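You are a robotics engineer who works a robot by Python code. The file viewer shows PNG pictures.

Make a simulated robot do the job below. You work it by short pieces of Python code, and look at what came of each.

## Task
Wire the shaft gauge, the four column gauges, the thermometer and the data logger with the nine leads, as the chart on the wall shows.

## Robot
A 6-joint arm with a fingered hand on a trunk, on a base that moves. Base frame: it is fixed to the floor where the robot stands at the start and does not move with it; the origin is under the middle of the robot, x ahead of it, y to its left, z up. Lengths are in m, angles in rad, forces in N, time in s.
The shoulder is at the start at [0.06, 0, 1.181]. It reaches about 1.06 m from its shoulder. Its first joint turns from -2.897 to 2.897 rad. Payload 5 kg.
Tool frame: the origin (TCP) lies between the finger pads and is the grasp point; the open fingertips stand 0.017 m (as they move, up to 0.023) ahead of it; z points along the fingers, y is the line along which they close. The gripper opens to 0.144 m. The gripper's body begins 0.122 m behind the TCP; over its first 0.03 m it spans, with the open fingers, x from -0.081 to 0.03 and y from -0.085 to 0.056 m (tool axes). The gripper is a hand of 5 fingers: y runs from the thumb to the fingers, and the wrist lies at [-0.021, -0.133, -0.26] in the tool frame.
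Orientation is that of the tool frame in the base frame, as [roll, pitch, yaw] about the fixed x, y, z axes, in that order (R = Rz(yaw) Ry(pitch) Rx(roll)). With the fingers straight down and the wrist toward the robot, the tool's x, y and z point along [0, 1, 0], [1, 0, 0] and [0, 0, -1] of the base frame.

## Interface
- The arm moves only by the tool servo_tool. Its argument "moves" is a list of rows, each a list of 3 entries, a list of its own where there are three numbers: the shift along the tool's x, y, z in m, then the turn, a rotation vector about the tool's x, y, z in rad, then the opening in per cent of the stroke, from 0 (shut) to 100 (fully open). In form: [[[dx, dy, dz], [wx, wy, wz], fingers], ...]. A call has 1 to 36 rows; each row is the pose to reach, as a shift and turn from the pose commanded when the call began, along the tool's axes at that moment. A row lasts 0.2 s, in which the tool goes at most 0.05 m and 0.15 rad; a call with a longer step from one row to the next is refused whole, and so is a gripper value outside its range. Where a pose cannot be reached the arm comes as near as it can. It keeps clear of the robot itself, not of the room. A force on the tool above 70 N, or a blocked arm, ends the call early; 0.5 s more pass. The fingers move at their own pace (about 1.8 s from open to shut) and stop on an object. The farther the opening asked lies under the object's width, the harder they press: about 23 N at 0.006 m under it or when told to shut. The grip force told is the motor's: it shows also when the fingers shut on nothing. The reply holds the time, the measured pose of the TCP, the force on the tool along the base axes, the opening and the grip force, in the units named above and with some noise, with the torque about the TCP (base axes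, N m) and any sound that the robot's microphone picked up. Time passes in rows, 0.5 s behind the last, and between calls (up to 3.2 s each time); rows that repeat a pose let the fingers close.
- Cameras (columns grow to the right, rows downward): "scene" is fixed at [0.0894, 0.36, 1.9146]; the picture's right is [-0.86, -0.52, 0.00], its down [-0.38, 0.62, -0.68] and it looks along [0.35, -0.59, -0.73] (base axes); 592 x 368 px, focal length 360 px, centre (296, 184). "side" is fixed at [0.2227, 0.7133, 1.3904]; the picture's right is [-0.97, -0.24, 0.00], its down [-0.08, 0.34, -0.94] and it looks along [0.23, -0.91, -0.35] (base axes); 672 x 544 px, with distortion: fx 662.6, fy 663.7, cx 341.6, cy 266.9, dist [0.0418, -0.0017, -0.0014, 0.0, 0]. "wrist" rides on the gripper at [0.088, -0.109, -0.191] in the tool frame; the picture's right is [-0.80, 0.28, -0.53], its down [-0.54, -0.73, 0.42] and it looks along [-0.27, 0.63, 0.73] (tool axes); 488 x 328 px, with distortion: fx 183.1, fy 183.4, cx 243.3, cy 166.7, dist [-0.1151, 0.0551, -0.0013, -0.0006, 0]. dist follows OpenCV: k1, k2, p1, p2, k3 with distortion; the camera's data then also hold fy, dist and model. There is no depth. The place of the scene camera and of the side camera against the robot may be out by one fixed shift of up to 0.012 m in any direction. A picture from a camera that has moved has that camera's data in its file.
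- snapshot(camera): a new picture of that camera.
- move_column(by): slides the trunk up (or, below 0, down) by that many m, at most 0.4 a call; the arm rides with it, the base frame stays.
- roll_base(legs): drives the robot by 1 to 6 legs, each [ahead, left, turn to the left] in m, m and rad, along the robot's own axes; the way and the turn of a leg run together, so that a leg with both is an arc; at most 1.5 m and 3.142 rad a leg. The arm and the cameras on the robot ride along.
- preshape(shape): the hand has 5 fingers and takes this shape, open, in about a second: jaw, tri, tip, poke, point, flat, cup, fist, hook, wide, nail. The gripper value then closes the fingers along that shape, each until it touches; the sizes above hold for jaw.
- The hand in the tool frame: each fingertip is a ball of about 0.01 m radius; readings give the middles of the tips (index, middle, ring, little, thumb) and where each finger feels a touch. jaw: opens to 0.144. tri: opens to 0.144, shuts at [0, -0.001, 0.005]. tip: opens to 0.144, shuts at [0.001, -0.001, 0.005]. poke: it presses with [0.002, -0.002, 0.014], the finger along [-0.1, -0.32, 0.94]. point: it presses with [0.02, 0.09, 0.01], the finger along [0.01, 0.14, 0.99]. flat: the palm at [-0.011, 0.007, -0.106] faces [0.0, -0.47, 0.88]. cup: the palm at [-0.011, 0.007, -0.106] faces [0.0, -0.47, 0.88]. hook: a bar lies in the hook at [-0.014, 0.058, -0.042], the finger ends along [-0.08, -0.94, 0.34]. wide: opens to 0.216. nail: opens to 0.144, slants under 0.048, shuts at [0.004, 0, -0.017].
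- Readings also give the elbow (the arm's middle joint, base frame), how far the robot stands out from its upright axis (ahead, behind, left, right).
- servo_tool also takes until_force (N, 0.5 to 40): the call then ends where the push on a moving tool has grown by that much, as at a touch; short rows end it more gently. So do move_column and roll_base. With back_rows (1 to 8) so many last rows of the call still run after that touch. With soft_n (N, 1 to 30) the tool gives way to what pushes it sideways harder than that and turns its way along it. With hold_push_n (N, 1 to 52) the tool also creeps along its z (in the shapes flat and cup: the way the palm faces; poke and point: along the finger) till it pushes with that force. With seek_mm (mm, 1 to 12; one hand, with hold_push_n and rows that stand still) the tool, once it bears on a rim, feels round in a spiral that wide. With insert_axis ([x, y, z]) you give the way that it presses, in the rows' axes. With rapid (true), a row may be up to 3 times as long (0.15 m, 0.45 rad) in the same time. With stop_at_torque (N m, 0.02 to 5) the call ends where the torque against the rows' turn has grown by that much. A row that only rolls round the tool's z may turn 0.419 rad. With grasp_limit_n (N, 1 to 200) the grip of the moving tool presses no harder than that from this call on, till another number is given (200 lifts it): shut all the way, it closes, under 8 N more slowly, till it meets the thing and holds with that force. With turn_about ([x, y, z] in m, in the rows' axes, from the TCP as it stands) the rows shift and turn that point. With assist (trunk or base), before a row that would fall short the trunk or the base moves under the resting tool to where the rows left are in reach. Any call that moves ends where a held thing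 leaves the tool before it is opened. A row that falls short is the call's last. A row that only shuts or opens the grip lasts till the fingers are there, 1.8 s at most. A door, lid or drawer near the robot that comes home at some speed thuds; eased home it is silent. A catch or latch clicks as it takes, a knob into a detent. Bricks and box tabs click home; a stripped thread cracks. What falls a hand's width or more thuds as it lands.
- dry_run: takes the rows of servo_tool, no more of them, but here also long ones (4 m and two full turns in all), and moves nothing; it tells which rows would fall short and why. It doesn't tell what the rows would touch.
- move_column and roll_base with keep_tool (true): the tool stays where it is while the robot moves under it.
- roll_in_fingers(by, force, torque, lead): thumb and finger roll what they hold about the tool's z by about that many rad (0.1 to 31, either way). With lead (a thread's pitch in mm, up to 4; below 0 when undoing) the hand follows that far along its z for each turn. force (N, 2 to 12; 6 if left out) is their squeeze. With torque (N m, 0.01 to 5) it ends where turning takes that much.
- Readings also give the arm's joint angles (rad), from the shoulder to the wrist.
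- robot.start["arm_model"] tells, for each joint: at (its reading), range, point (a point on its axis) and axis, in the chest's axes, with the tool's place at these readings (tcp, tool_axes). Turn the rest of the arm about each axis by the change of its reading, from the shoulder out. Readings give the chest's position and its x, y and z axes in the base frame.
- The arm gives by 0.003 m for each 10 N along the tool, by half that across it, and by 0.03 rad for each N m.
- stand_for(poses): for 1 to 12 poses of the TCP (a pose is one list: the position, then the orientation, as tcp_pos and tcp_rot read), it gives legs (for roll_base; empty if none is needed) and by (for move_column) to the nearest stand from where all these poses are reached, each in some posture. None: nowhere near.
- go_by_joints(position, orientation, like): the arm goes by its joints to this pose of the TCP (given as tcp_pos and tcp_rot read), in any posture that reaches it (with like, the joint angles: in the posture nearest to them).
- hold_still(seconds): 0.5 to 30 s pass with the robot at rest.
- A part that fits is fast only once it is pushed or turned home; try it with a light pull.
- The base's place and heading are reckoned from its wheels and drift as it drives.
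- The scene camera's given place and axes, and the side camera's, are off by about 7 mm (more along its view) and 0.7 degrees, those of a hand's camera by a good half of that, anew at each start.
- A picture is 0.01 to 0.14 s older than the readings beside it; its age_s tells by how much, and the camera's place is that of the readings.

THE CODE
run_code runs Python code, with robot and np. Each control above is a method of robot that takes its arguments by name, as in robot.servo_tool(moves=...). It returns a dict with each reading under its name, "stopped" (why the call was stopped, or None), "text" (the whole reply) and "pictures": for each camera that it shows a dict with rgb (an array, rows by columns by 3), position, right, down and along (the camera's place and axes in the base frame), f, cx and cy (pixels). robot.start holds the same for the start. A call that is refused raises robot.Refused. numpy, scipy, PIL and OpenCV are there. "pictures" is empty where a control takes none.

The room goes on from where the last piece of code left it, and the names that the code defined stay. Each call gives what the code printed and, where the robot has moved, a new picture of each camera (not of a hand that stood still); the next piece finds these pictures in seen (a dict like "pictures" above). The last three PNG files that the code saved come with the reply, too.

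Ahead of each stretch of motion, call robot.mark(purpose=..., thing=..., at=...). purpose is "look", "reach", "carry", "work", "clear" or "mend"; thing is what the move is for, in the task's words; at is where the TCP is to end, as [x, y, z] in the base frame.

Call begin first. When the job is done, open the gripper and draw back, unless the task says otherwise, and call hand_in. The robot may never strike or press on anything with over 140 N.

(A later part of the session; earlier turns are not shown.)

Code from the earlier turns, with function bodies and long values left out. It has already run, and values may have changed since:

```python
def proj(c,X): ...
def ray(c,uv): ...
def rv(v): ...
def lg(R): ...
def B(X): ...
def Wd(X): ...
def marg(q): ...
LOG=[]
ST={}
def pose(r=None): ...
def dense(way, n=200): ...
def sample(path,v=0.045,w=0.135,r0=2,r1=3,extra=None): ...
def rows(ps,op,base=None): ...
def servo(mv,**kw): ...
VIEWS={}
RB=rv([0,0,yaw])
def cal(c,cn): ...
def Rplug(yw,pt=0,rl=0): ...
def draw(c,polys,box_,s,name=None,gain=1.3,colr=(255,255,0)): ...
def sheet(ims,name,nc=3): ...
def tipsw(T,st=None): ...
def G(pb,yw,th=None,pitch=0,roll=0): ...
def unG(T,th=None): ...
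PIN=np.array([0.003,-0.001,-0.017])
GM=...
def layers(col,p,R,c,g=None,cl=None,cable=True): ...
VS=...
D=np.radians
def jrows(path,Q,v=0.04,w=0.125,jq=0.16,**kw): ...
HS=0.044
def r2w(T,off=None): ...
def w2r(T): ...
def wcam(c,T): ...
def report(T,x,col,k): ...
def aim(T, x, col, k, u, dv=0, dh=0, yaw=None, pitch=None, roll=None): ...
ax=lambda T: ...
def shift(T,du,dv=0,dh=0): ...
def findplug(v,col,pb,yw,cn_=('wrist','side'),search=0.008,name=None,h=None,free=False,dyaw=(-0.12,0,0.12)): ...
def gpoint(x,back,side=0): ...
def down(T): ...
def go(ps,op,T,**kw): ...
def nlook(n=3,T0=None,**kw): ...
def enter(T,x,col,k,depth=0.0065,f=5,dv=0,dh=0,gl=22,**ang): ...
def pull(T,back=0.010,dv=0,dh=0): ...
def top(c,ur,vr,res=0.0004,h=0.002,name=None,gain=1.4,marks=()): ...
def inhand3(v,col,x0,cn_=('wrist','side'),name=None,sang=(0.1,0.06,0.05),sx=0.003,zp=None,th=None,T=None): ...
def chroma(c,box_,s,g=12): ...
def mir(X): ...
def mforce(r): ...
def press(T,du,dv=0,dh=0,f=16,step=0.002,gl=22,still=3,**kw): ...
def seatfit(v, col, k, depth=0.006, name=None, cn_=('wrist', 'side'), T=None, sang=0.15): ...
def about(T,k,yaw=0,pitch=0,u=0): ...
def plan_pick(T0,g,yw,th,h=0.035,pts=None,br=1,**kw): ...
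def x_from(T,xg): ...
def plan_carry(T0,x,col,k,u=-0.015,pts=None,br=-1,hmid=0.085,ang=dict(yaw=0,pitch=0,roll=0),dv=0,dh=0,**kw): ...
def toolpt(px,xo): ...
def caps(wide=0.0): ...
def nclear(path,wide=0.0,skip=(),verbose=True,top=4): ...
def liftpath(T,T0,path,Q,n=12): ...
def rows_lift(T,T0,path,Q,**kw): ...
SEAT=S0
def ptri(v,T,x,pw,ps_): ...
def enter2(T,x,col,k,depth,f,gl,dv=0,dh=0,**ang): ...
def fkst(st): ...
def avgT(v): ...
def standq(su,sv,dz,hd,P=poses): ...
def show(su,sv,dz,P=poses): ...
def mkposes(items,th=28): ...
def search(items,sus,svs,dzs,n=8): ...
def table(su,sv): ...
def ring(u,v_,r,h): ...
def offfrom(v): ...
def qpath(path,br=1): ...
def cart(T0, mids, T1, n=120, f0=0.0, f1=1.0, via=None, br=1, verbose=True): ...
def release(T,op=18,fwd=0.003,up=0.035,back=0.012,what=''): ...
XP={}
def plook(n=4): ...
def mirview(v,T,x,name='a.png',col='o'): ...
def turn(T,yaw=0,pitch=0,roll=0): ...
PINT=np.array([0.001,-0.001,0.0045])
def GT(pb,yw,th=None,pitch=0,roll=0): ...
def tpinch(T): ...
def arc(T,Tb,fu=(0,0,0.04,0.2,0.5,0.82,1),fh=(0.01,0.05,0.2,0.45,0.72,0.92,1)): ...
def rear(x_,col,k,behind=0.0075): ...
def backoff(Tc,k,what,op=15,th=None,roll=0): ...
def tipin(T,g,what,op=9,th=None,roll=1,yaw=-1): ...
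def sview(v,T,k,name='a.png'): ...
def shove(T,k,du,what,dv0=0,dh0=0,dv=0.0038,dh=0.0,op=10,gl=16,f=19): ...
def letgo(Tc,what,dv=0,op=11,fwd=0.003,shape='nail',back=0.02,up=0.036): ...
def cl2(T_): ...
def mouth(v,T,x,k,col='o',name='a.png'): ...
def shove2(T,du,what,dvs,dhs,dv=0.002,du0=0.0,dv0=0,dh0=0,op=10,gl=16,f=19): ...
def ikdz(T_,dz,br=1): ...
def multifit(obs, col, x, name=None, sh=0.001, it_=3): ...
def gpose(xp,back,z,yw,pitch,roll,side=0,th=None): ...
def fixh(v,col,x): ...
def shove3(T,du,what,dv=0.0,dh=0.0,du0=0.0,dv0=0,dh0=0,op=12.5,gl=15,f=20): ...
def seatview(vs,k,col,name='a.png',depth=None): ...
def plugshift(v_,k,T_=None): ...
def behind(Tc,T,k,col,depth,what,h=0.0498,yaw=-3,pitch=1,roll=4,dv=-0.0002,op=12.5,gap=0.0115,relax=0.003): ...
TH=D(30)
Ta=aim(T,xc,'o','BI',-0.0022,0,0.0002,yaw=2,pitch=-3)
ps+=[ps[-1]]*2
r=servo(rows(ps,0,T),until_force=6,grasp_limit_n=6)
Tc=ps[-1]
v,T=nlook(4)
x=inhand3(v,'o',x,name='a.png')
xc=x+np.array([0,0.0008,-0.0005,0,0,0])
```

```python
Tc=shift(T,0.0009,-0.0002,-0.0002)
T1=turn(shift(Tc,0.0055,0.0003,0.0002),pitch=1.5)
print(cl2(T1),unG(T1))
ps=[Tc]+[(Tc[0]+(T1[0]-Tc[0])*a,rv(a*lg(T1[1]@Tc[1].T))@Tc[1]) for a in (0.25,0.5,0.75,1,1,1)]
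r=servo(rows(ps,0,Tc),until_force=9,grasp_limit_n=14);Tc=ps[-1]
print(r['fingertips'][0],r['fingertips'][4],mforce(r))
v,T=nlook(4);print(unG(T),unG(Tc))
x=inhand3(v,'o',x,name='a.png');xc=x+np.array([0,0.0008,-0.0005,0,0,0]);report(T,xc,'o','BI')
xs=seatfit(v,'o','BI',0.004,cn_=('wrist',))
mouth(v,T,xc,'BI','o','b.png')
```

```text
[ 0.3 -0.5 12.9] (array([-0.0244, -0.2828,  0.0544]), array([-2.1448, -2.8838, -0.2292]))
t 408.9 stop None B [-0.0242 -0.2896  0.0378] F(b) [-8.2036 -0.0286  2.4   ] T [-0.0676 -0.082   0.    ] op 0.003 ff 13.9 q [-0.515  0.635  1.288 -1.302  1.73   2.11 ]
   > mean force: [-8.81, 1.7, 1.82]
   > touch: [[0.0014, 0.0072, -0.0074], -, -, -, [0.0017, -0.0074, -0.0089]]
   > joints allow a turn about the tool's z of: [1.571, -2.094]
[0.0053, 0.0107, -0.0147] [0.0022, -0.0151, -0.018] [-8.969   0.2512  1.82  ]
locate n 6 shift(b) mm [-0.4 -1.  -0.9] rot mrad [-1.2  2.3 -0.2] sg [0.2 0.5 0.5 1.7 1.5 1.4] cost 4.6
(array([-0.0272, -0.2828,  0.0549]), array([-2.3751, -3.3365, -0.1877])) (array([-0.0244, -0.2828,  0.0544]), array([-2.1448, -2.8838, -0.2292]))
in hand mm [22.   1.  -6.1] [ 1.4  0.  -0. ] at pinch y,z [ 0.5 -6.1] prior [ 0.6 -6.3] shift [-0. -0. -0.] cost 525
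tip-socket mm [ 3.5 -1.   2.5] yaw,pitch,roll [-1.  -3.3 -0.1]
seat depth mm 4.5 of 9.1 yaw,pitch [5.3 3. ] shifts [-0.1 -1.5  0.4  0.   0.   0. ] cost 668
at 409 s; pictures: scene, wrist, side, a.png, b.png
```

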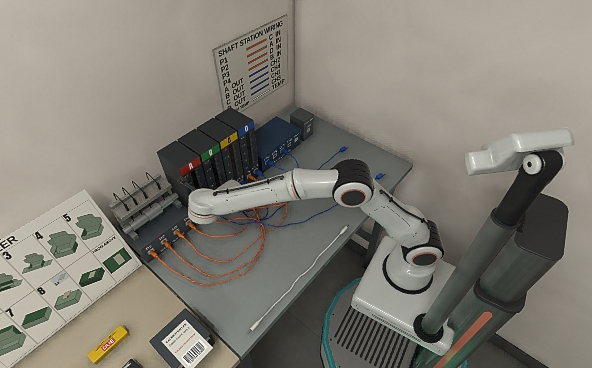

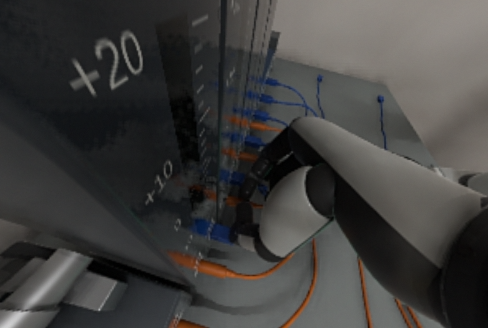

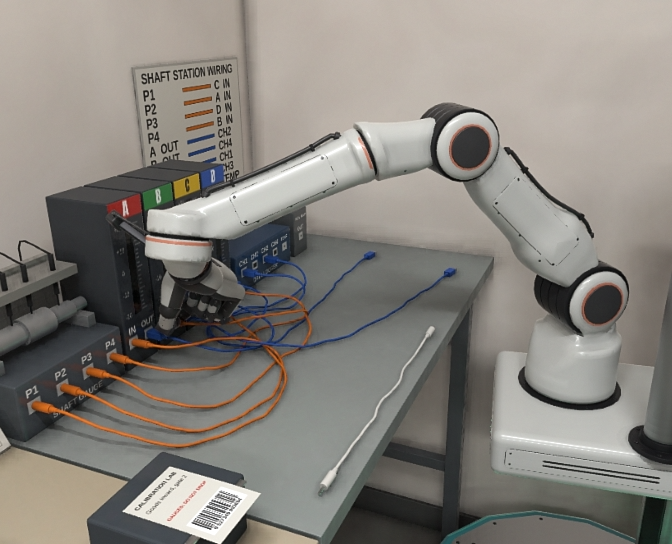

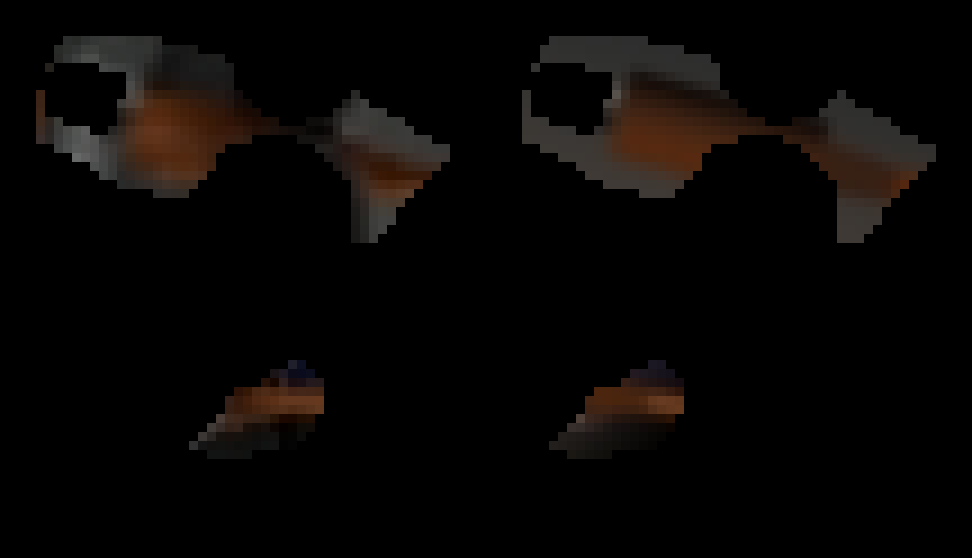

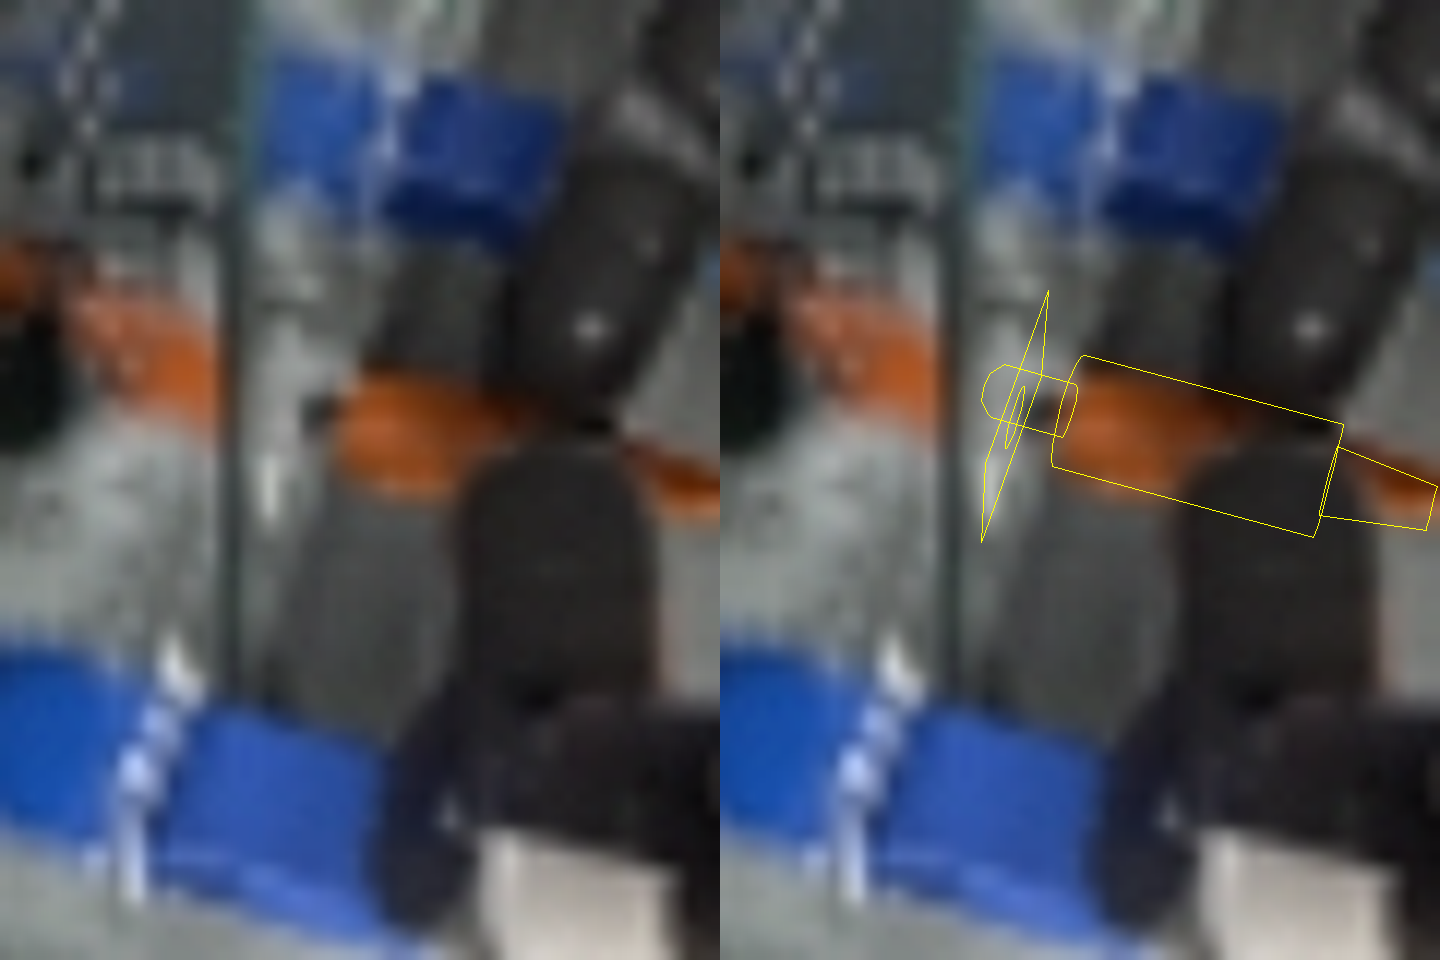

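```python
print(PIN,PINT,np.degrees(TH))
for h in (0.0498,0.0505,0.0515):
    for u,w in ((-0.046,0.003),(-0.044,0.0),(-0.035,-0.002)):
        Tg=G([u,VS['BI']-0.0005,h],D(-2),None,D(0),0)
        o=nclear([Tg],wide=w,verbose=False,top=3);print(h,u,w,[(k,round(d*1000,1)) for k,(d,i) in o],cl2(Tg)[2])
for i,l in enumerate(LOG):
    if 335<l['time']<396:
        Tl=r2w(pose(l));a,b=unG(Tl)
        print(i,l['time'],a.round(4),b.round(1),(np.array(l['force'])@RB).round(1),l['opening'],l['finger_force'],l['fingertips'][0],l['fingertips'][4],(l['stopped'] or '')[:18])
```

```text
[ 0.003 -0.001 -0.017] [ 0.001  -0.001   0.0045] 29.999999999999996
0.0498 -0.046 0.003 [(('thumb', 'AO'), -1.5), (('idx', 'BO'), 0.1), (('idx2', 'BO'), 0.4)] 43.3
0.0498 -0.044 0.0 [(('thumb', 'AO'), -0.9), (('idx2', 'BO'), 0.6), (('idx', 'BO'), 0.8)] 41.4
0.0498 -0.035 -0.002 [(('thumb', 'AO'), -0.7), (('idx2', 'BO'), 1.0), (('idx', 'BO'), 1.2)] 32.8
0.0505 -0.046 0.003 [(('thumb', 'AO'), -0.8), (('idx', 'BO'), 0.7), (('idx2', 'BO'), 1.1)] 43.3
0.0505 -0.044 0.0 [(('thumb', 'AO'), -0.2), (('idx2', 'BO'), 1.3), (('idx', 'BO'), 1.5)] 41.4
0.0505 -0.035 -0.002 [(('thumb', 'AO'), -0.1), (('idx', 'BO'), 1.6), (('idx2', 'BO'), 1.7)] 32.8
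0.0515 -0.046 0.003 [(('thumb', 'AO'), 0.2), (('idx', 'BO'), 1.7), (('idx2', 'BO'), 2.1)] 43.3
0.0515 -0.044 0.0 [(('thumb', 'AO'), 0.8), (('idx2', 'BO'), 2.3), (('idx', 'BO'), 2.5)] 41.4
0.0515 -0.035 -0.002 [(('thumb', 'AO'), 0.9), (('idx', 'BO'), 2.2), (('idx2', 'BO'), 2.6)] 32.8
155 335.5 [-0.1379 -0.7131  0.0341] [-133.5   -4.2   14.7] [0.6 0.5 0.7] 0.0219 0.0 [0.0025, 0.0222, -0.0169] [0.0024, -0.0231, -0.0179] 
156 337.4 [-0.1373 -0.7094  0.0176] [-133.5   -4.    15.6] [-0.4 -0.7  2.6] 0.0219 0.0 [0.0042, 0.022, -0.0162] [0.0024, -0.0231, -0.0179] stopped in row 7: 
157 339.9 [-0.1389 -0.7103  0.0162] [-133.9   -4.    11.7] [ 1.3 -0.6  2.2] 0.0114 5.9 [0.0043, 0.0141, -0.0159] [0.0031, -0.0178, -0.0187] 
158 341.9 [-0.1386 -0.7084  0.0309] [-133.9   -4.    11.7] [-1.2 -0.1  0.7] 0.0108 10.0 [0.004, 0.0145, -0.0162] [0.0027, -0.0172, -0.0185] 
159 347.1 [-0.0471 -0.5438  0.0504] [-2.9  0.  -5.7] [-0.5 -0.3  0.1] 0.0108 10.2 [0.004, 0.0145, -0.0162] [0.0027, -0.0172, -0.0185] 
160 348.9 [-0.0303 -0.5446  0.0534] [-2.9  0.5 -4.3] [ 1.9 -0.2  0.5] 0.0093 17.9 [0.004, 0.0145, -0.0162] [0.0027, -0.0172, -0.0185] stopped in row 6: 
161 350.9 [-0.0209 -0.5454  0.0532] [-3.1  0.8 -4.1] [-7.  -1.4  1.4] 0.0083 20.0 [0.0054, 0.0152, -0.0143] [0.0009, -0.0168, -0.0183] 
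162 353.2 [-0.045  -0.5461  0.0504] [-2.7 -0.4  4.2] [0.1 0.1 0.2] 0.0183 0.0 [0.0038, 0.0197, -0.0155] [0.0029, -0.0214, -0.0178] 
163 356.3 [-0.0398 -0.5441  0.0498] [-2.9 -0.5  4.1] [-7.1  0.9  2. ] 0.0 15.2 [0.0052, 0.0093, -0.0151] [0.0029, -0.0147, -0.0172] stopped in row 9: 
164 357.4 [-0.0456 -0.545   0.0497] [-2.9 -0.6  4.1] [ 4.8 -0.5  1. ] 0.0 14.7 [0.0054, 0.0069, -0.0156] [0.0038, -0.0128, -0.0182] 
165 359.4 [-0.0483 -0.546   0.0527] [-2.9 -0.6  4.1] [ 0.3  0.7 -0.2] 0.0224 0.0 [0.0038, 0.0227, -0.0164] [0.0029, -0.0233, -0.0174] 
166 360.8 [-0.0486 -0.5444  0.1187] [-2.9 -0.6  4.1] [0.1 0.6 0.5] 0.0224 0.0 [0.0038, 0.0227, -0.0164] [0.0029, -0.0233, -0.0174] 
167 365.3 [-0.0791 -0.7507  0.0325] [-108.1   -6.     8.9] [-0.2  0.1 -0.9] 0.0224 0.0 [0.0038, 0.0227, -0.0164] [0.0029, -0.0233, -0.0174] 
168 367.3 [-0.0767 -0.7457  0.0134] [-104.9   -5.8    9.2] [-0.1 -0.1  0.9] 0.0219 0.0 [0.0036, 0.0209, -0.0155] [0.0029, -0.0215, -0.0177] stopped in row 8: 
169 369.6 [-0.076  -0.746   0.0114] [-105.1   -5.9    7.6] [0.6 0.7 2.2] 0.012 6.0 [0.0052, 0.0147, -0.0157] [0.0037, -0.0178, -0.0182] 
170 370.9 [-0.0784 -0.7451  0.028 ] [-105.2   -6.     7.6] [-0.5  0.2  0.4] 0.0105 4.8 [0.0043, 0.015, -0.0153] [0.0032, -0.0185, -0.018] 
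171 375.2 [-0.0517 -0.6343  0.0533] [-3.6 -8.6  5. ] [-0.8 -0.1 -0.3] 0.0091 4.6 [0.0045, 0.0146, -0.0152] [0.0041, -0.0171, -0.0176] 
172 377.6 [-0.0316 -0.636   0.0509] [-1.9 -7.3  6.9] [-0.8 -0.   0.9] 0.0081 16.6 [0.0042, 0.0142, -0.0156] [0.004, -0.0174, -0.0168] stopped in row 8: 
173 378.9 [-0.0343 -0.6379  0.0562] [  5.5 -10.    7.7] [-0.7  0.3  0.6] 0.0083 7.2 [0.0053, 0.0134, -0.016] [0.004, -0.0174, -0.0168] 
174 380.5 [-0.0269 -0.6379  0.0557] [ 6.1 -9.9  8.4] [ 1.  -1.1  0.3] 0.0083 11.9 [0.0043, 0.0131, -0.0157] [0.004, -0.0174, -0.0168] stopped in row 5: 
175 382.1 [-0.025  -0.6381  0.0571] [ 6.1 -9.9  8.4] [-4.5 -0.2  0.4] 0.0079 17.8 [0.0046, 0.0133, -0.0168] [0.0024, -0.0176, -0.0166] 
176 383.2 [-0.0221 -0.6382  0.056 ] [ 5.9 -9.9  8.3] [-6.8 -0.1  1.9] 0.008 18.1 [0.0046, 0.0133, -0.0168] [0.0024, -0.0176, -0.0166] 
177 385.1 [-0.0469 -0.6347  0.05  ] [-3.1 -0.7  4.1] [ 0.3 -0.5  0.5] 0.0185 0.0 [0.004, 0.0209, -0.0153] [0.0027, -0.0207, -0.0188] 
178 388.1 [-0.0399 -0.6358  0.049 ] [-3.3 -0.9  4.2] [-17.4   0.2   1. ] 0.0001 15.4 [0.006, 0.0087, -0.0151] [0.0029, -0.0123, -0.0182] 
179 389.3 [-0.0431 -0.6356  0.049 ] [-3.  -0.8  4. ] [1.2 0.2 1.2] 0.0001 15.0 [0.0058, 0.0073, -0.0152] [0.0025, -0.0111, -0.0178] 
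180 390.0 [-0.0467 -0.6352  0.0492] [-2.9 -0.8  4. ] [2.6 0.4 1.1] 0.0001 15.3 [0.005, 0.0073, -0.0153] [0.0025, -0.0111, -0.0178] 
181 395.3 [-0.1293 -0.7826  0.0321] [-93.4   0.2   0.2] [ 0.7  0.3 -0.2] 0.021 0.0 [0.0037, 0.0209, -0.0158] [0.0014, -0.0216, -0.0182]
at 409 s; pictures: none, as the robot has not moved
```

```python
what="P4's orange lead into B IN"
r,Tc=behind(Tc,T,'BI','o',0.0042,what,h=0.051,yaw=-2,pitch=0,roll=1.5,dv=-0.0008,op=7.5,gap=0.0115,relax=0.0028)
print(r['fingertips'][0],r['fingertips'][4])
v,T=nlook(4);print(unG(T),unG(Tc))
xs=seatfit(v,'o','BI',0.004,name='a.png')
seatview([v],'BI','o','b.png',depth=xs[0])
```

```text
t 410.9 stop None B [-0.0404 -0.2881  0.0342] F(b) [-0.2313 -0.4433 -0.2   ] T [-0.0246  0.0264 -0.01  ] op 0.0115 ff 0.0 q [-0.538  0.567  1.415 -1.286  1.642  2.248]
   > joints allow a turn about the tool's z of: [1.571, -2.094]
[0.0044, 0.0159, -0.016] [0.0033, -0.0173, -0.0181]
locate n 15 shift(b) mm [ 0.   0.4 -0.3] rot mrad [-1.   0.7 -1. ] sg [0.1 0.3 0.3 1.6 1.2 1.3] cost 11.1
(array([-0.0442, -0.2811,  0.0512]), array([-2.1185, -0.2654,  1.4998])) (array([-0.0444, -0.2818,  0.051 ]), array([-2. ,  0. ,  1.5]))
seat depth mm 4.3 of 9.1 yaw,pitch [9.5 7.2] shifts [-0.1 -0.2  0.1  0.1  0.   0. ] cost 568
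at 411 s; pictures: scene, wrist, side, a.png, b.png
```

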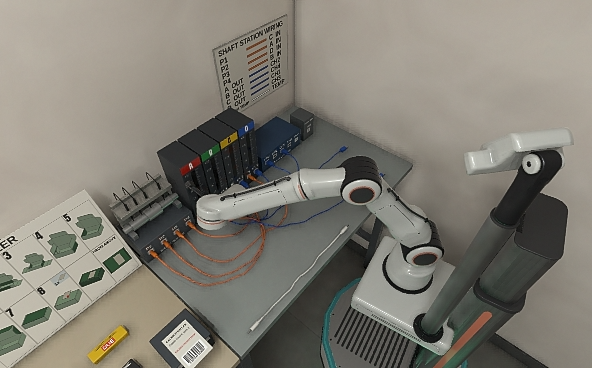

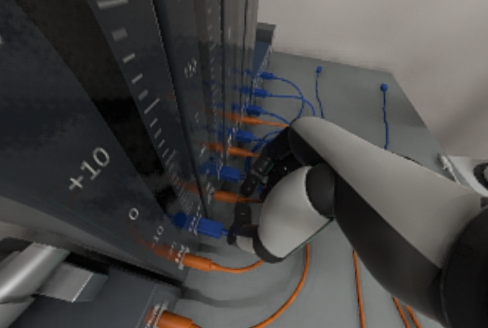

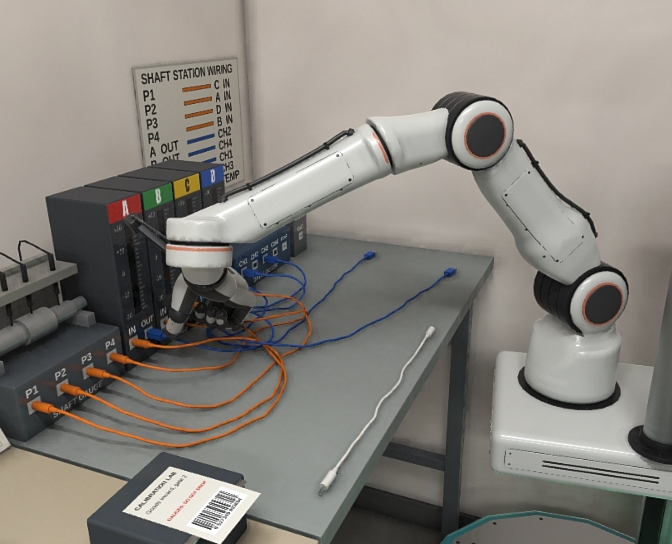

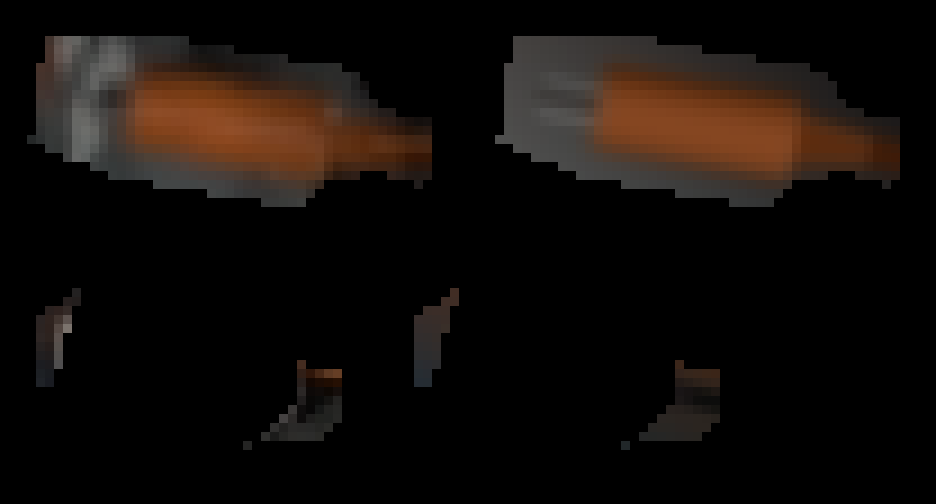

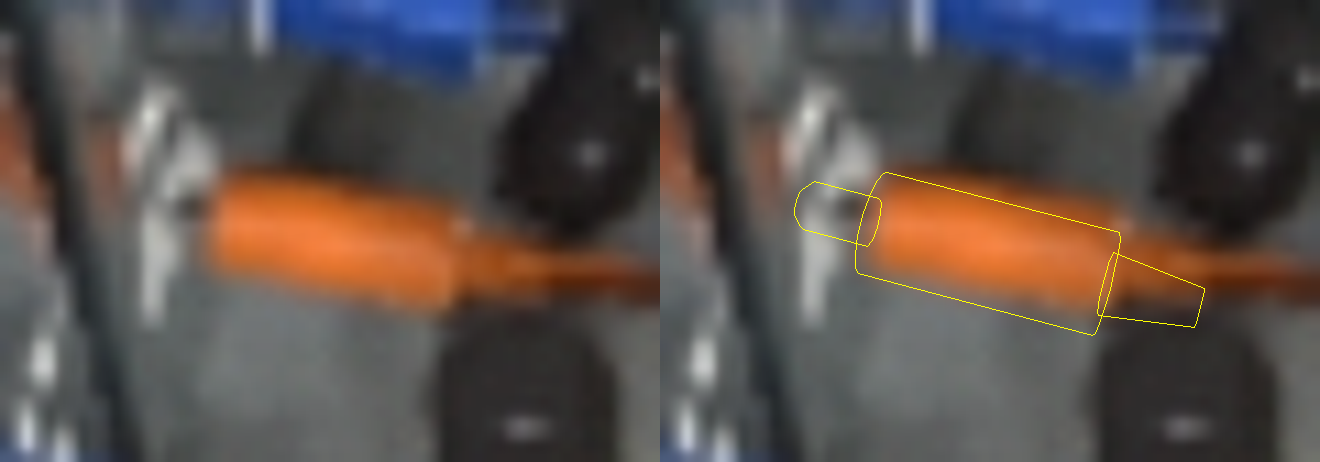

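```python
c2=cal(v['side'],'side');c=wcam(v['wrist'],T)
def ppol(xs_,k,col,c_):
    R_=Rplug(xs_[1],xs_[2],0);p=Wd([0,VS[k],HS])+R_[:,0]*(xs_[0]-GM[col][3])
    return [X for X,_ in layers(col,p,R_,c_,cable=False) if len(X)>4]
uv=proj(c2,Wd([-0.04,VS['BI'],HS]))[0];uw=proj(c,Wd([-0.03,VS['BI'],HS]))[0]
bx=(uv[0]-35,uv[1]-25,uv[0]+45,uv[1]+25);bw=(uw[0]-35,uw[1]-25,uw[0]+45,uw[1]+25)
tp=[t[None] for t in tipsw(T,v['st'])[[0,4]]]
sheet([draw(c2,[],bx,9,gain=2.0),draw(c2,ppol(xs,'BI','o',c2),bx,9,gain=2.0),draw(c,[],bw,9,gain=2.0),draw(c,ppol(xs,'BI','o',c)+tp,bw,9,gain=2.0)],'a.png',2)
print(rear(xs,'o','BI',0.006),B(tipsw(T,v['st'])[[0,4]]))
```

```text
[-0.038  -0.2874  0.0391] [[-0.0431 -0.298   0.0506]
 [-0.0439 -0.2648  0.0527]]
at 411 s; pictures: a.png
```

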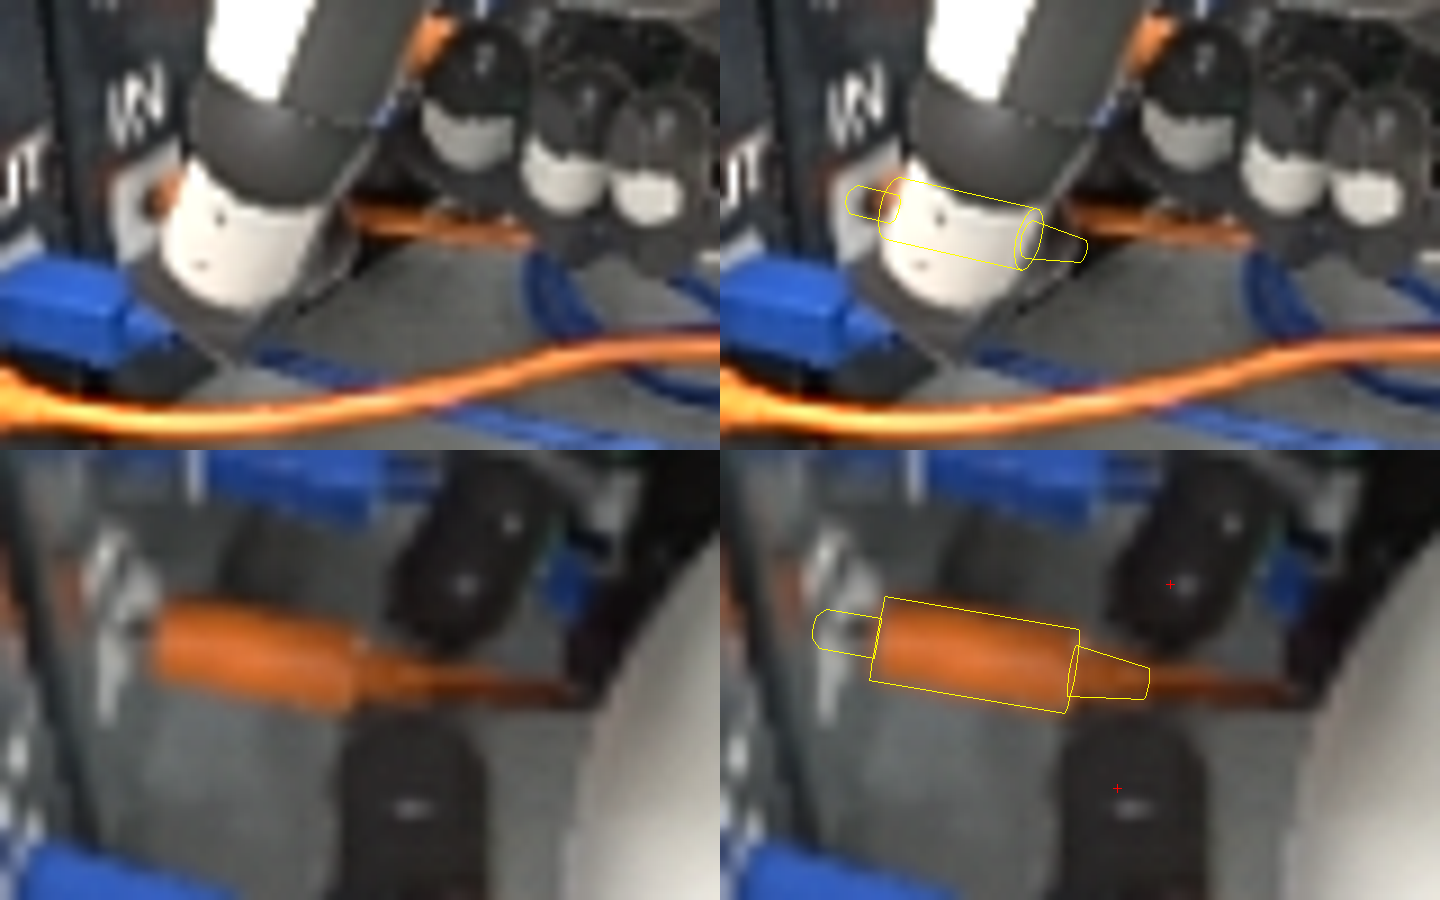

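```python
def cordpt(obs,u):
    # obs: (camera, two picture points on the cord's middle); the cord's place at depth u
    A=[];b=[]
    for c_,p1,p2 in obs:
        n=np.cross(ray(c_,np.array(p1,float)),ray(c_,np.array(p2,float)))@RB;n/=np.linalg.norm(n);A.append(n[1:]);b.append(n@B(c_['position'])-n[0]*u)
    return np.r_[u,np.linalg.solve(A,b)]
f2=lambda X,Y:(int(bx[0])+X/9-0.5,int(bx[1])+Y/9-0.5);f1=lambda X,Y:(int(bw[0])+X/9-0.5,int(bw[1])+(Y-450)/9-0.5)
obs=[(c2,f2(360,216),f2(450,226)),(c,f1(380,672),f1(460,679))]
for u in (-0.038,-0.044,-0.05): print(cordpt(obs,u)-[0,VS['BI'],HS])
```

```text
[-0.038  -0.0023  0.0041]
[-0.044  -0.0035  0.0039]
[-0.05   -0.0047  0.0037]
at 411 s; pictures: none, as the robot has not moved
```

```python
r,Tc=shove3(T,0.0128,what,dv=0.0012,dh=-0.0024,du0=0.0008,dv0=-0.0015,dh0=0.0016,op=7.5,gl=15,f=19)
print(mforce(r))
v,T=nlook(4);print(unG(T),unG(Tc))
xs=seatfit(v,'o','BI',0.008,name='a.png',cn_=('wrist',))
seatview([v],'BI','o','b.png')
```

```text
t 414.0 stop stopped in row 10: the force on the tool changed by as much as was asked; the commanded pose now lies on the row's line, as far along as the tool got B [-0.0344 -0.2892  0.0331] F(b) [-6.4451 -0.2467  1.3   ] T [-0.0197 -0.0032  0.    ] op 0.0 ff 15.1 q [-0.532  0.585  1.389 -1.288  1.653  2.238]
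   > mean force: [-18.66, 2.99, 0.63]
   > touch: [[0.0074, 0.0024, -0.0077], -, -, -, [0.0063, -0.0045, -0.0088]]
   > joints allow a turn about the tool's z of: [1.571, -2.094]
   > heard: snap
   > stopped in row 10: the force on the tool changed by as much as was asked; the commanded pose now lies on the row's line, as far along as the tool got
[0.0047, 0.0087, -0.0165] [0.0011, -0.0111, -0.0187]
[-18.8979  -0.0706   0.63  ]
locate n 10 shift(b) mm [-0.8 -0.5 -0.3] rot mrad [-1.3  0.9 -0.8] sg [0.2 0.3 0.4 1.7 1.3 1.3] cost 4.8
(array([-0.0383, -0.282 ,  0.0501]), array([-2.5458, -0.3278,  1.3866])) (array([-0.0306, -0.2814,  0.0504]), array([-2.1185, -0.2654,  1.4998]))
seat depth mm 9.4 of 9.1 yaw,pitch [-0.1 -3.9] shifts [-0.  -0.2  0.1  0.   0.   0. ] cost 501
at 414 s; pictures: scene, wrist, side, a.png, b.png
```

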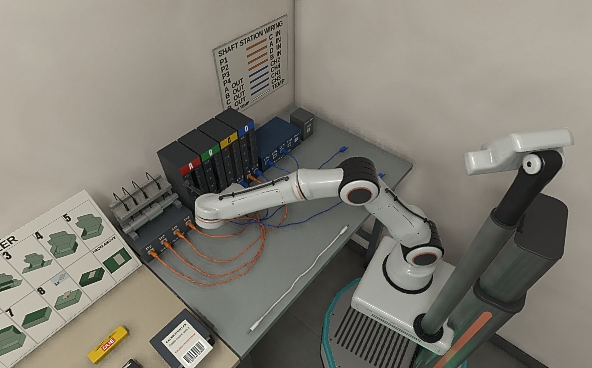

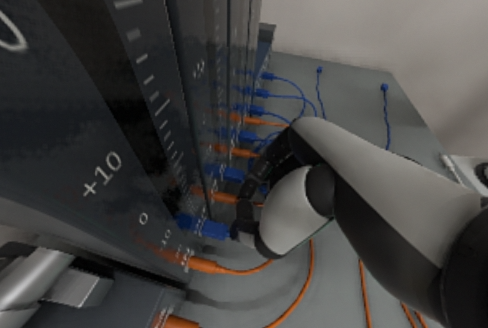

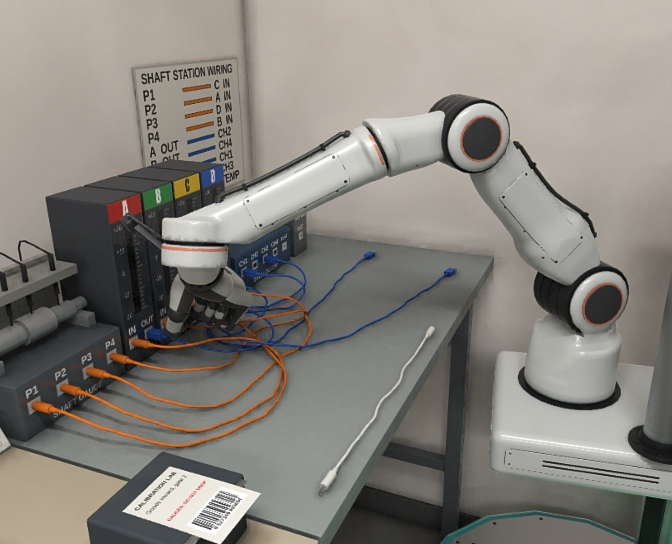

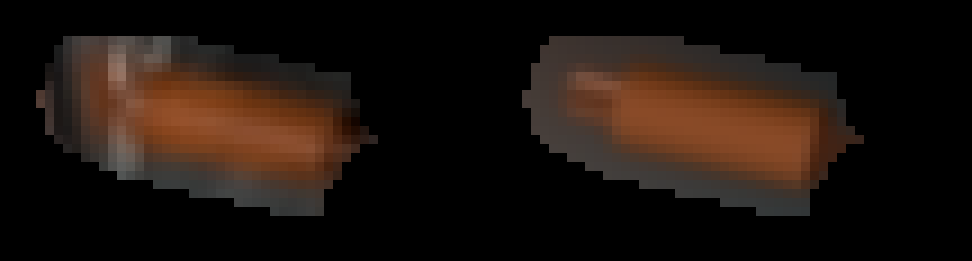

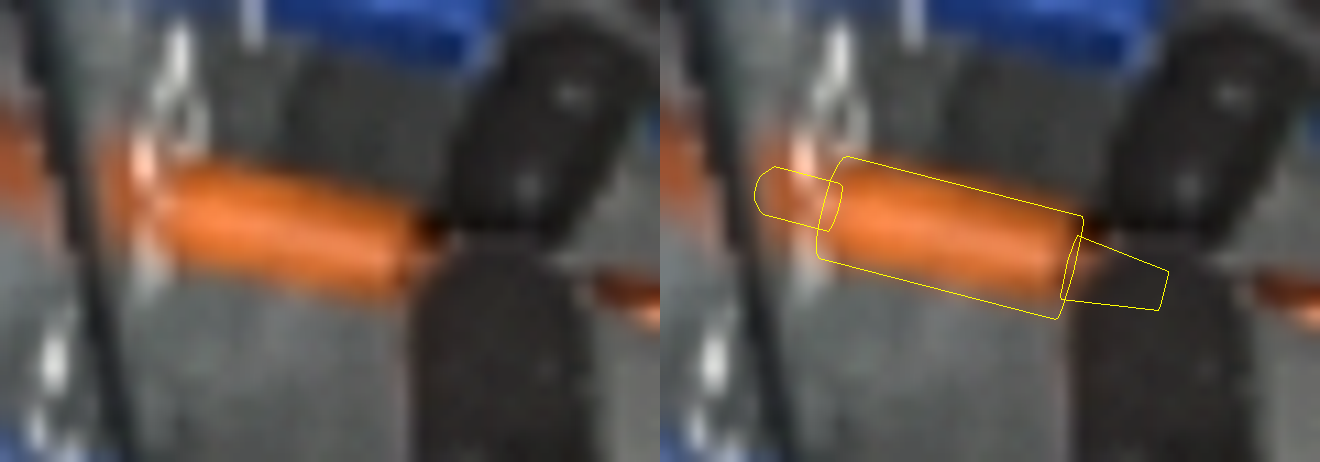

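```python
v_prev=v
robot.mark(purpose='work',thing="light pull on the plug in B IN",at=[float(a) for a in w2r(shift(T,-0.004))[0]])
Tc=shift(T,0.002)
f=pull(Tc,0.0075,-0.0003,0);Tc=shift(Tc,-0.0075,-0.0003,0)
print(f,ST['fingertips'][0],ST['fingertips'][4])
v,T=nlook(4);print(unG(T),unG(Tc))
xs=seatfit(v,'o','BI',0.009,cn_=('wrist',))
seatview([v_prev,v],'BI','o','b.png')
```

```text
t 415.1 stop None B [-0.0376 -0.2887  0.0318] F(b) [3.3875 0.3531 0.5   ] T [-0.0459  0.033   0.01  ] op 0.0 ff 15.1 q [-0.536  0.571  1.41  -1.286  1.648  2.246]
   > mean force: [3.39, -0.1, -0.03]
   > touch: [[0.0059, 0.0009, -0.0067], -, -, -, [0.0074, -0.0048, -0.0068]]
   > joints allow a turn about the tool's z of: [1.396, -2.094]
3.387522591554496 [0.0051, 0.0074, -0.0154] [0.0033, -0.0111, -0.0179]
locate n 15 shift(b) mm [-0.6 -0.3  0.1] rot mrad [-0.4 -0.1 -3.2] sg [0.2 0.2 0.3 1.3 1.1 1.3] cost 11.7
(array([-0.043 , -0.282 ,  0.0499]), array([-2.5025, -0.4037,  1.4024])) (array([-0.0438, -0.2823,  0.0501]), array([-2.5458, -0.3278,  1.3866]))
seat depth mm 8.9 of 9.1 yaw,pitch [0.7 1.9] shifts [-0.  -0.1  0.1  0.   0.   0. ] cost 434
at 415 s; pictures: scene, wrist, side, b.png
```

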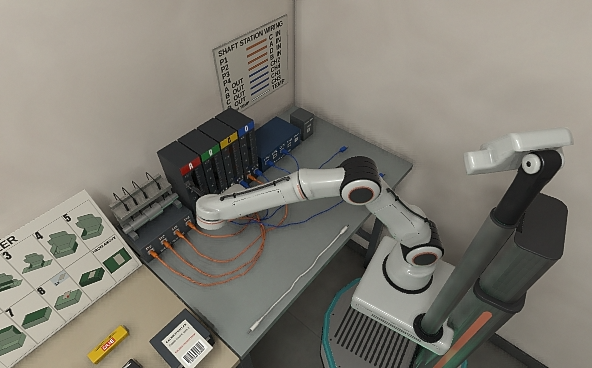

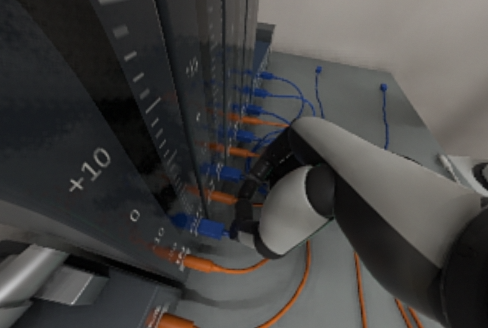

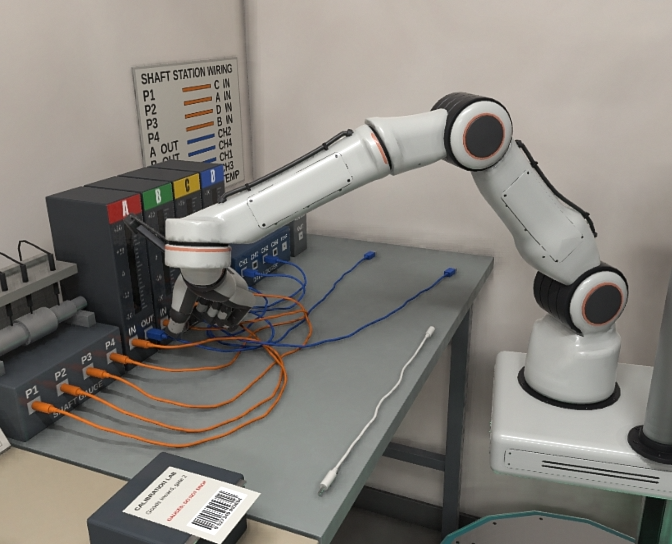

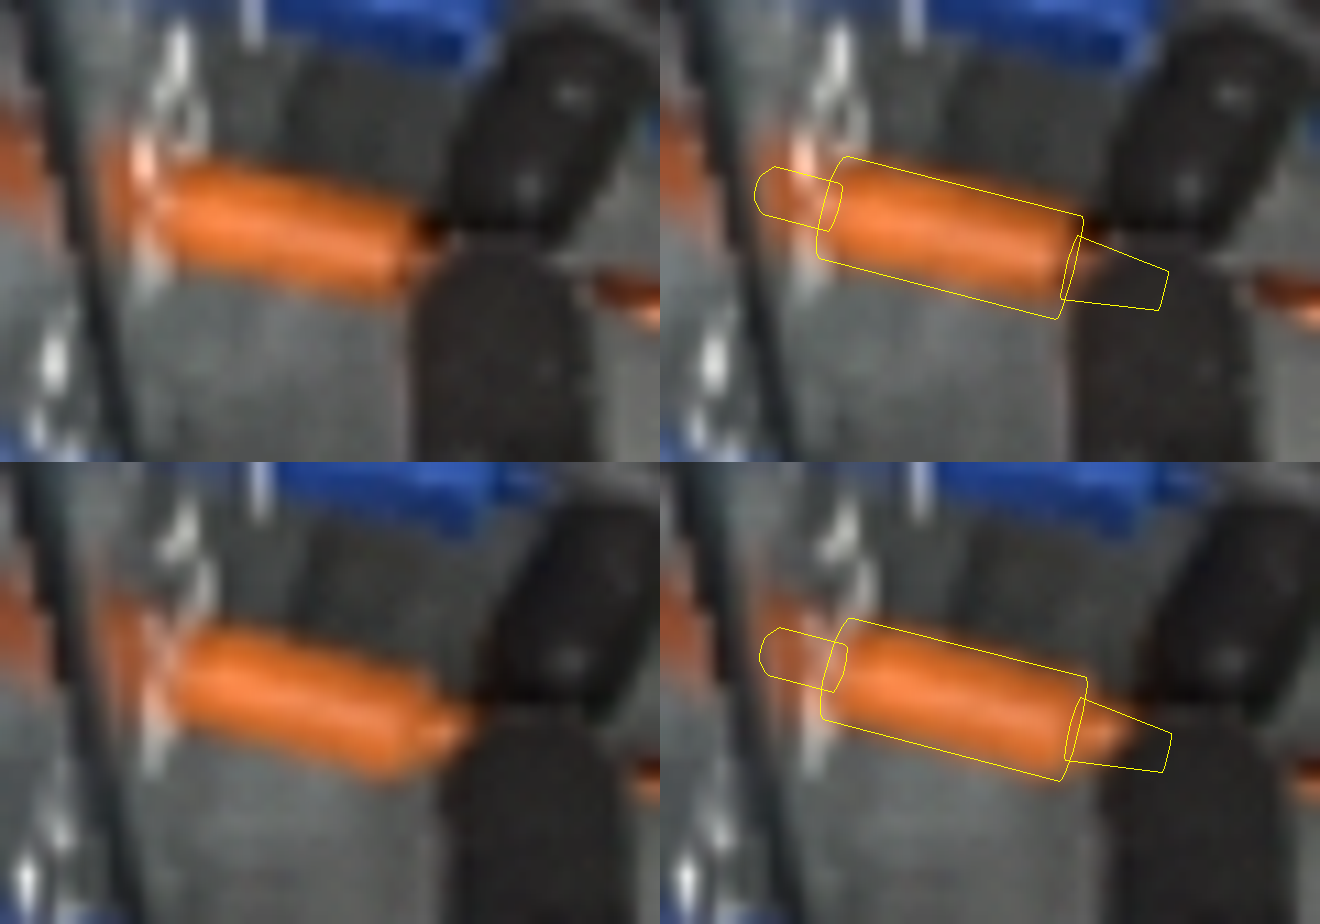

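```python
SEAT['BI']='o'
x4=findplug(v,'b',XP['R4'][:2],XP['R4'][2],cn_=('side',),search=0.008,name='a.png')
x4w=findplug(VIEWS[[k for k in VIEWS if k.startswith('v')][-9]],'b',XP['R4'][:2],XP['R4'][2],cn_=('wrist',),search=0.008,name='b.png') if False else None
ks=[k for k in VIEWS if k.startswith('v') and int(k[1:])>=118]
print([(k,unG(VIEWS[k]['T'])[0].round(3).tolist()) for k in ks])
for k in ks[:3]:
    x4w=findplug(VIEWS[k],'b',XP['R4'][:2],XP['R4'][2],cn_=('wrist',),search=0.008,name='b.png')
for z in (-0.006,-0.0075,-0.0095):
  for pt in (0,-3):
    xx=np.array([0.024,0.001,z,D(3),0,0]);out=[]
    for u in (0.0,0.0045,0.007):
        Ta=aim(T,xx,'b','CH2',u,yaw=0,pitch=pt,roll=0);o=nclear([Ta],wide=0.0032,verbose=False,top=20)
        out.append([round(1000*min(d for (k,s),(d,i) in o if k.startswith(n))  ,1) for n in ('idx','thumb')])
    print(z,pt,unG(Ta)[0].round(4),out)
```

```text
plug front [-0.1671 -0.8485  0.0042] yaw,pitch,roll [-97.2   0.    0. ] cost 184 n [259]
[('v118', [-0.128, -0.784, 0.031]), ('v119', [-0.13, -0.778, 0.01]), ('v120', [-0.129, -0.778, 0.01]), ('v121', [-0.048, -0.284, 0.054]), ('v122', [-0.037, -0.284, 0.053]), ('v123', [-0.031, -0.283, 0.054]), ('v124', [-0.027, -0.283, 0.055]), ('v125', [-0.044, -0.281, 0.051]), ('v126', [-0.038, -0.282, 0.05]), ('v127', [-0.043, -0.282, 0.05])]
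plug front [-0.1662 -0.8545  0.0042] yaw,pitch,roll [-90.1   0.    0. ] cost 274 n [669]
plug front [-0.1668 -0.8526  0.0042] yaw,pitch,roll [-90.6   0.    0. ] cost 336 n [732]
plug front [-0.1673 -0.854   0.0042] yaw,pitch,roll [-100.9    0.     0. ] cost 318 n [719]
-0.006 0 [-0.0288 -0.5902  0.05  ] [[2.6, -1.2], [-0.2, -3.9], [-1.6, -5.0]]
-0.006 -3 [-0.0284 -0.5902  0.0519] [[3.9, 0.2], [0.9, -2.6], [-0.2, -3.3]]
-0.0075 0 [-0.0288 -0.5902  0.0515] [[3.9, 0.3], [0.9, -2.6], [-0.4, -3.6]]
-0.0075 -3 [-0.0284 -0.5902  0.0534] [[4.8, 1.2], [2.1, -1.3], [1.1, -1.9]]
-0.0095 0 [-0.0288 -0.5902  0.0535] [[5.3, 1.7], [2.5, -0.9], [1.4, -1.7]]
-0.0095 -3 [-0.0282 -0.5902  0.0554] [[6.1, 2.6], [3.8, 0.6], [3.0, 0.1]]
at 415 s; pictures: a.png, b.png
```

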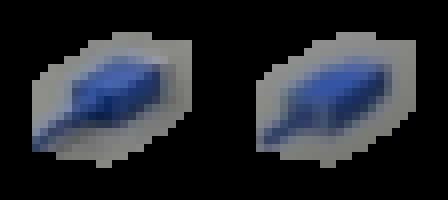

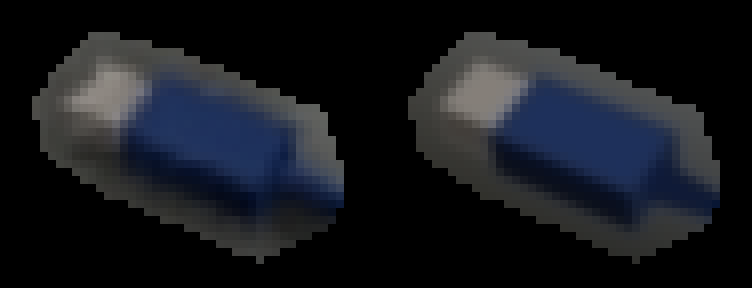

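```python
xg=np.array([-0.1672,-0.853,D(-99.5),0.0042,0,0])
g_=gpoint(xg,0.0245)
Tp=G([g_[0],g_[1]-0.003,0.032],xg[2]-D(3),None,0,D(3.5))
T0=shift(Tc,-0.004,0,0.02)
path,Q=cart(T0,[(-0.10,-0.31,0.095),(-0.18,-0.48,0.1),(-0.19,-0.70,0.08)],Tp,f0=0.15,f1=0.97)
ps=[shift(Tc,0.0005,0,0.0005),shift(Tc,0,0,0.003),shift(Tc,-0.0015,0,0.01),T0]+jrows(path,Q,r0=1)
print(len(ps),marg(Q[-1]),marg(ikdz(G([*g_,0.01],xg[2]-D(3),None,0,D(3.5)),0)))
ops=[7,7.5,9]+[15.5]*(len(ps)-3)
mv=rows(ps,ops,Tc);print(robot.dry_run(moves=mv)['text'])
```

```text
clear [(('lit', 'table'), 0.024, 119), (('ring', 'table'), 0.03, 119), (('mid', 'table'), 0.035, 119), (('ring2', 'table'), 0.035, 119), (('ip', 'cols'), 0.036, 0)]
plug clear mm [(('thumb', 'BI'), 17.1, 0), (('idx', 'BI'), 17.8, 0), (('idx', 'BO'), 19.6, 0), (('idx2', 'BO'), 20.0, 0)]
qmin [-0.56  0.15  1.21 -1.3   1.65  2.21] qmax [ 0.43  0.72  1.87 -1.25  2.3   2.51]
24 0.5324064790794338 0.468093735059818
every row is in reach
fingertips at the last pose, as now bent (base frame): [[0.508, -0.753, 0.89], [0.534, -0.711, 0.94], [0.546, -0.689, 0.937], [0.554, -0.672, 0.935], [0.527, -0.757, 0.892]]
at 415 s; pictures: scene, wrist, side
```

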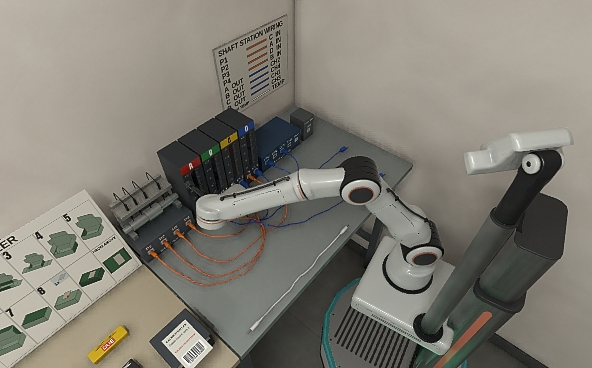

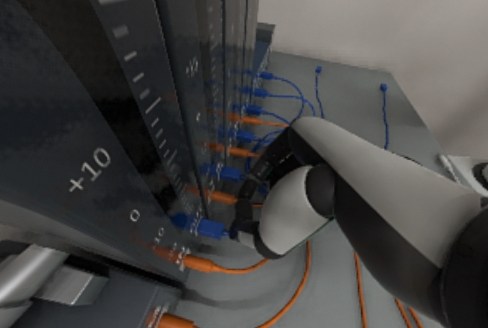

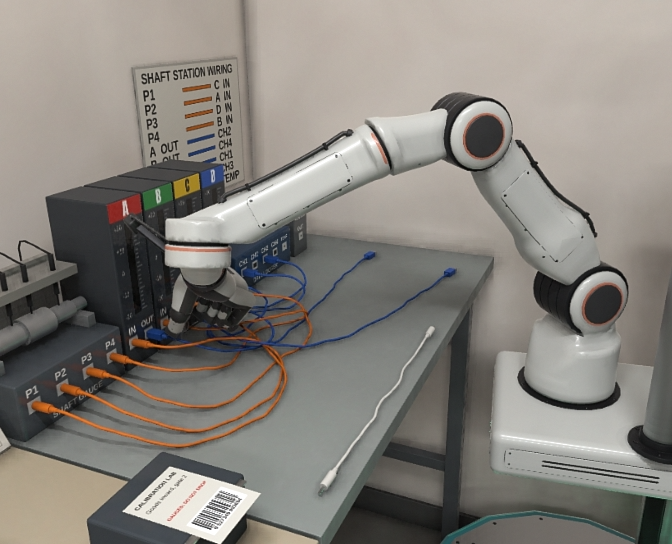

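```python
robot.mark(purpose='clear',thing="plug in B IN",at=[float(a) for a in w2r(Tc)[0]])
r=servo(rows([Tc],7,Tc))
robot.mark(purpose='reach',thing="free plug of A OUT's blue lead",at=[float(a) for a in w2r(G([*g_,0.012],xg[2]-D(3),None,0,D(3.5)))[0]])
r=servo(rows(ps[1:],[7,9]+[15.5]*(len(ps)-3),Tc))
v,T=plook();print(unG(T))
xg=findplug(v,'b',xg[:2],xg[2],cn_=('wrist',),search=0.004,name='a.png')
print(gpoint(xg,0.0245))
draw(cal(v['side'],'side'),[],(100,250,400,400),4.5,name='b.png',gain=1.4)
```

```text
t 416.8 stop None B [-0.038  -0.2887  0.032 ] F(b) [0.0355 1.0192 1.    ] T [-0.0362 -0.0262 -0.03  ] op 0.0124 ff 0.1 q [-0.536  0.572  1.408 -1.288  1.651  2.244]
   > mean force: [0.56, 0.41, 0.36]
   > joints allow a turn about the tool's z of: [1.396, -2.094]
t 422.6 stop None B [-0.1704 -0.8425  0.013 ] F(b) [ 0.8218 -0.0678  0.1   ] T [-0.0427  0.0133  0.01  ] op 0.0191 ff 0.1 q [ 0.424  0.721  1.21  -1.295  2.304  2.47 ]
   > joints allow a turn about the tool's z of: [0.524, -3.142]
(array([-0.1629, -0.8326,  0.0299]), array([-102.4926,   -0.1616,    3.2805]))
plug front [-0.1672 -0.8556  0.0042] yaw,pitch,roll [-98.1   0.    0. ] cost 221 n [604]
[-0.1638 -0.8313]
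at 423 s; pictures: scene, wrist, side, a.png, b.png
```

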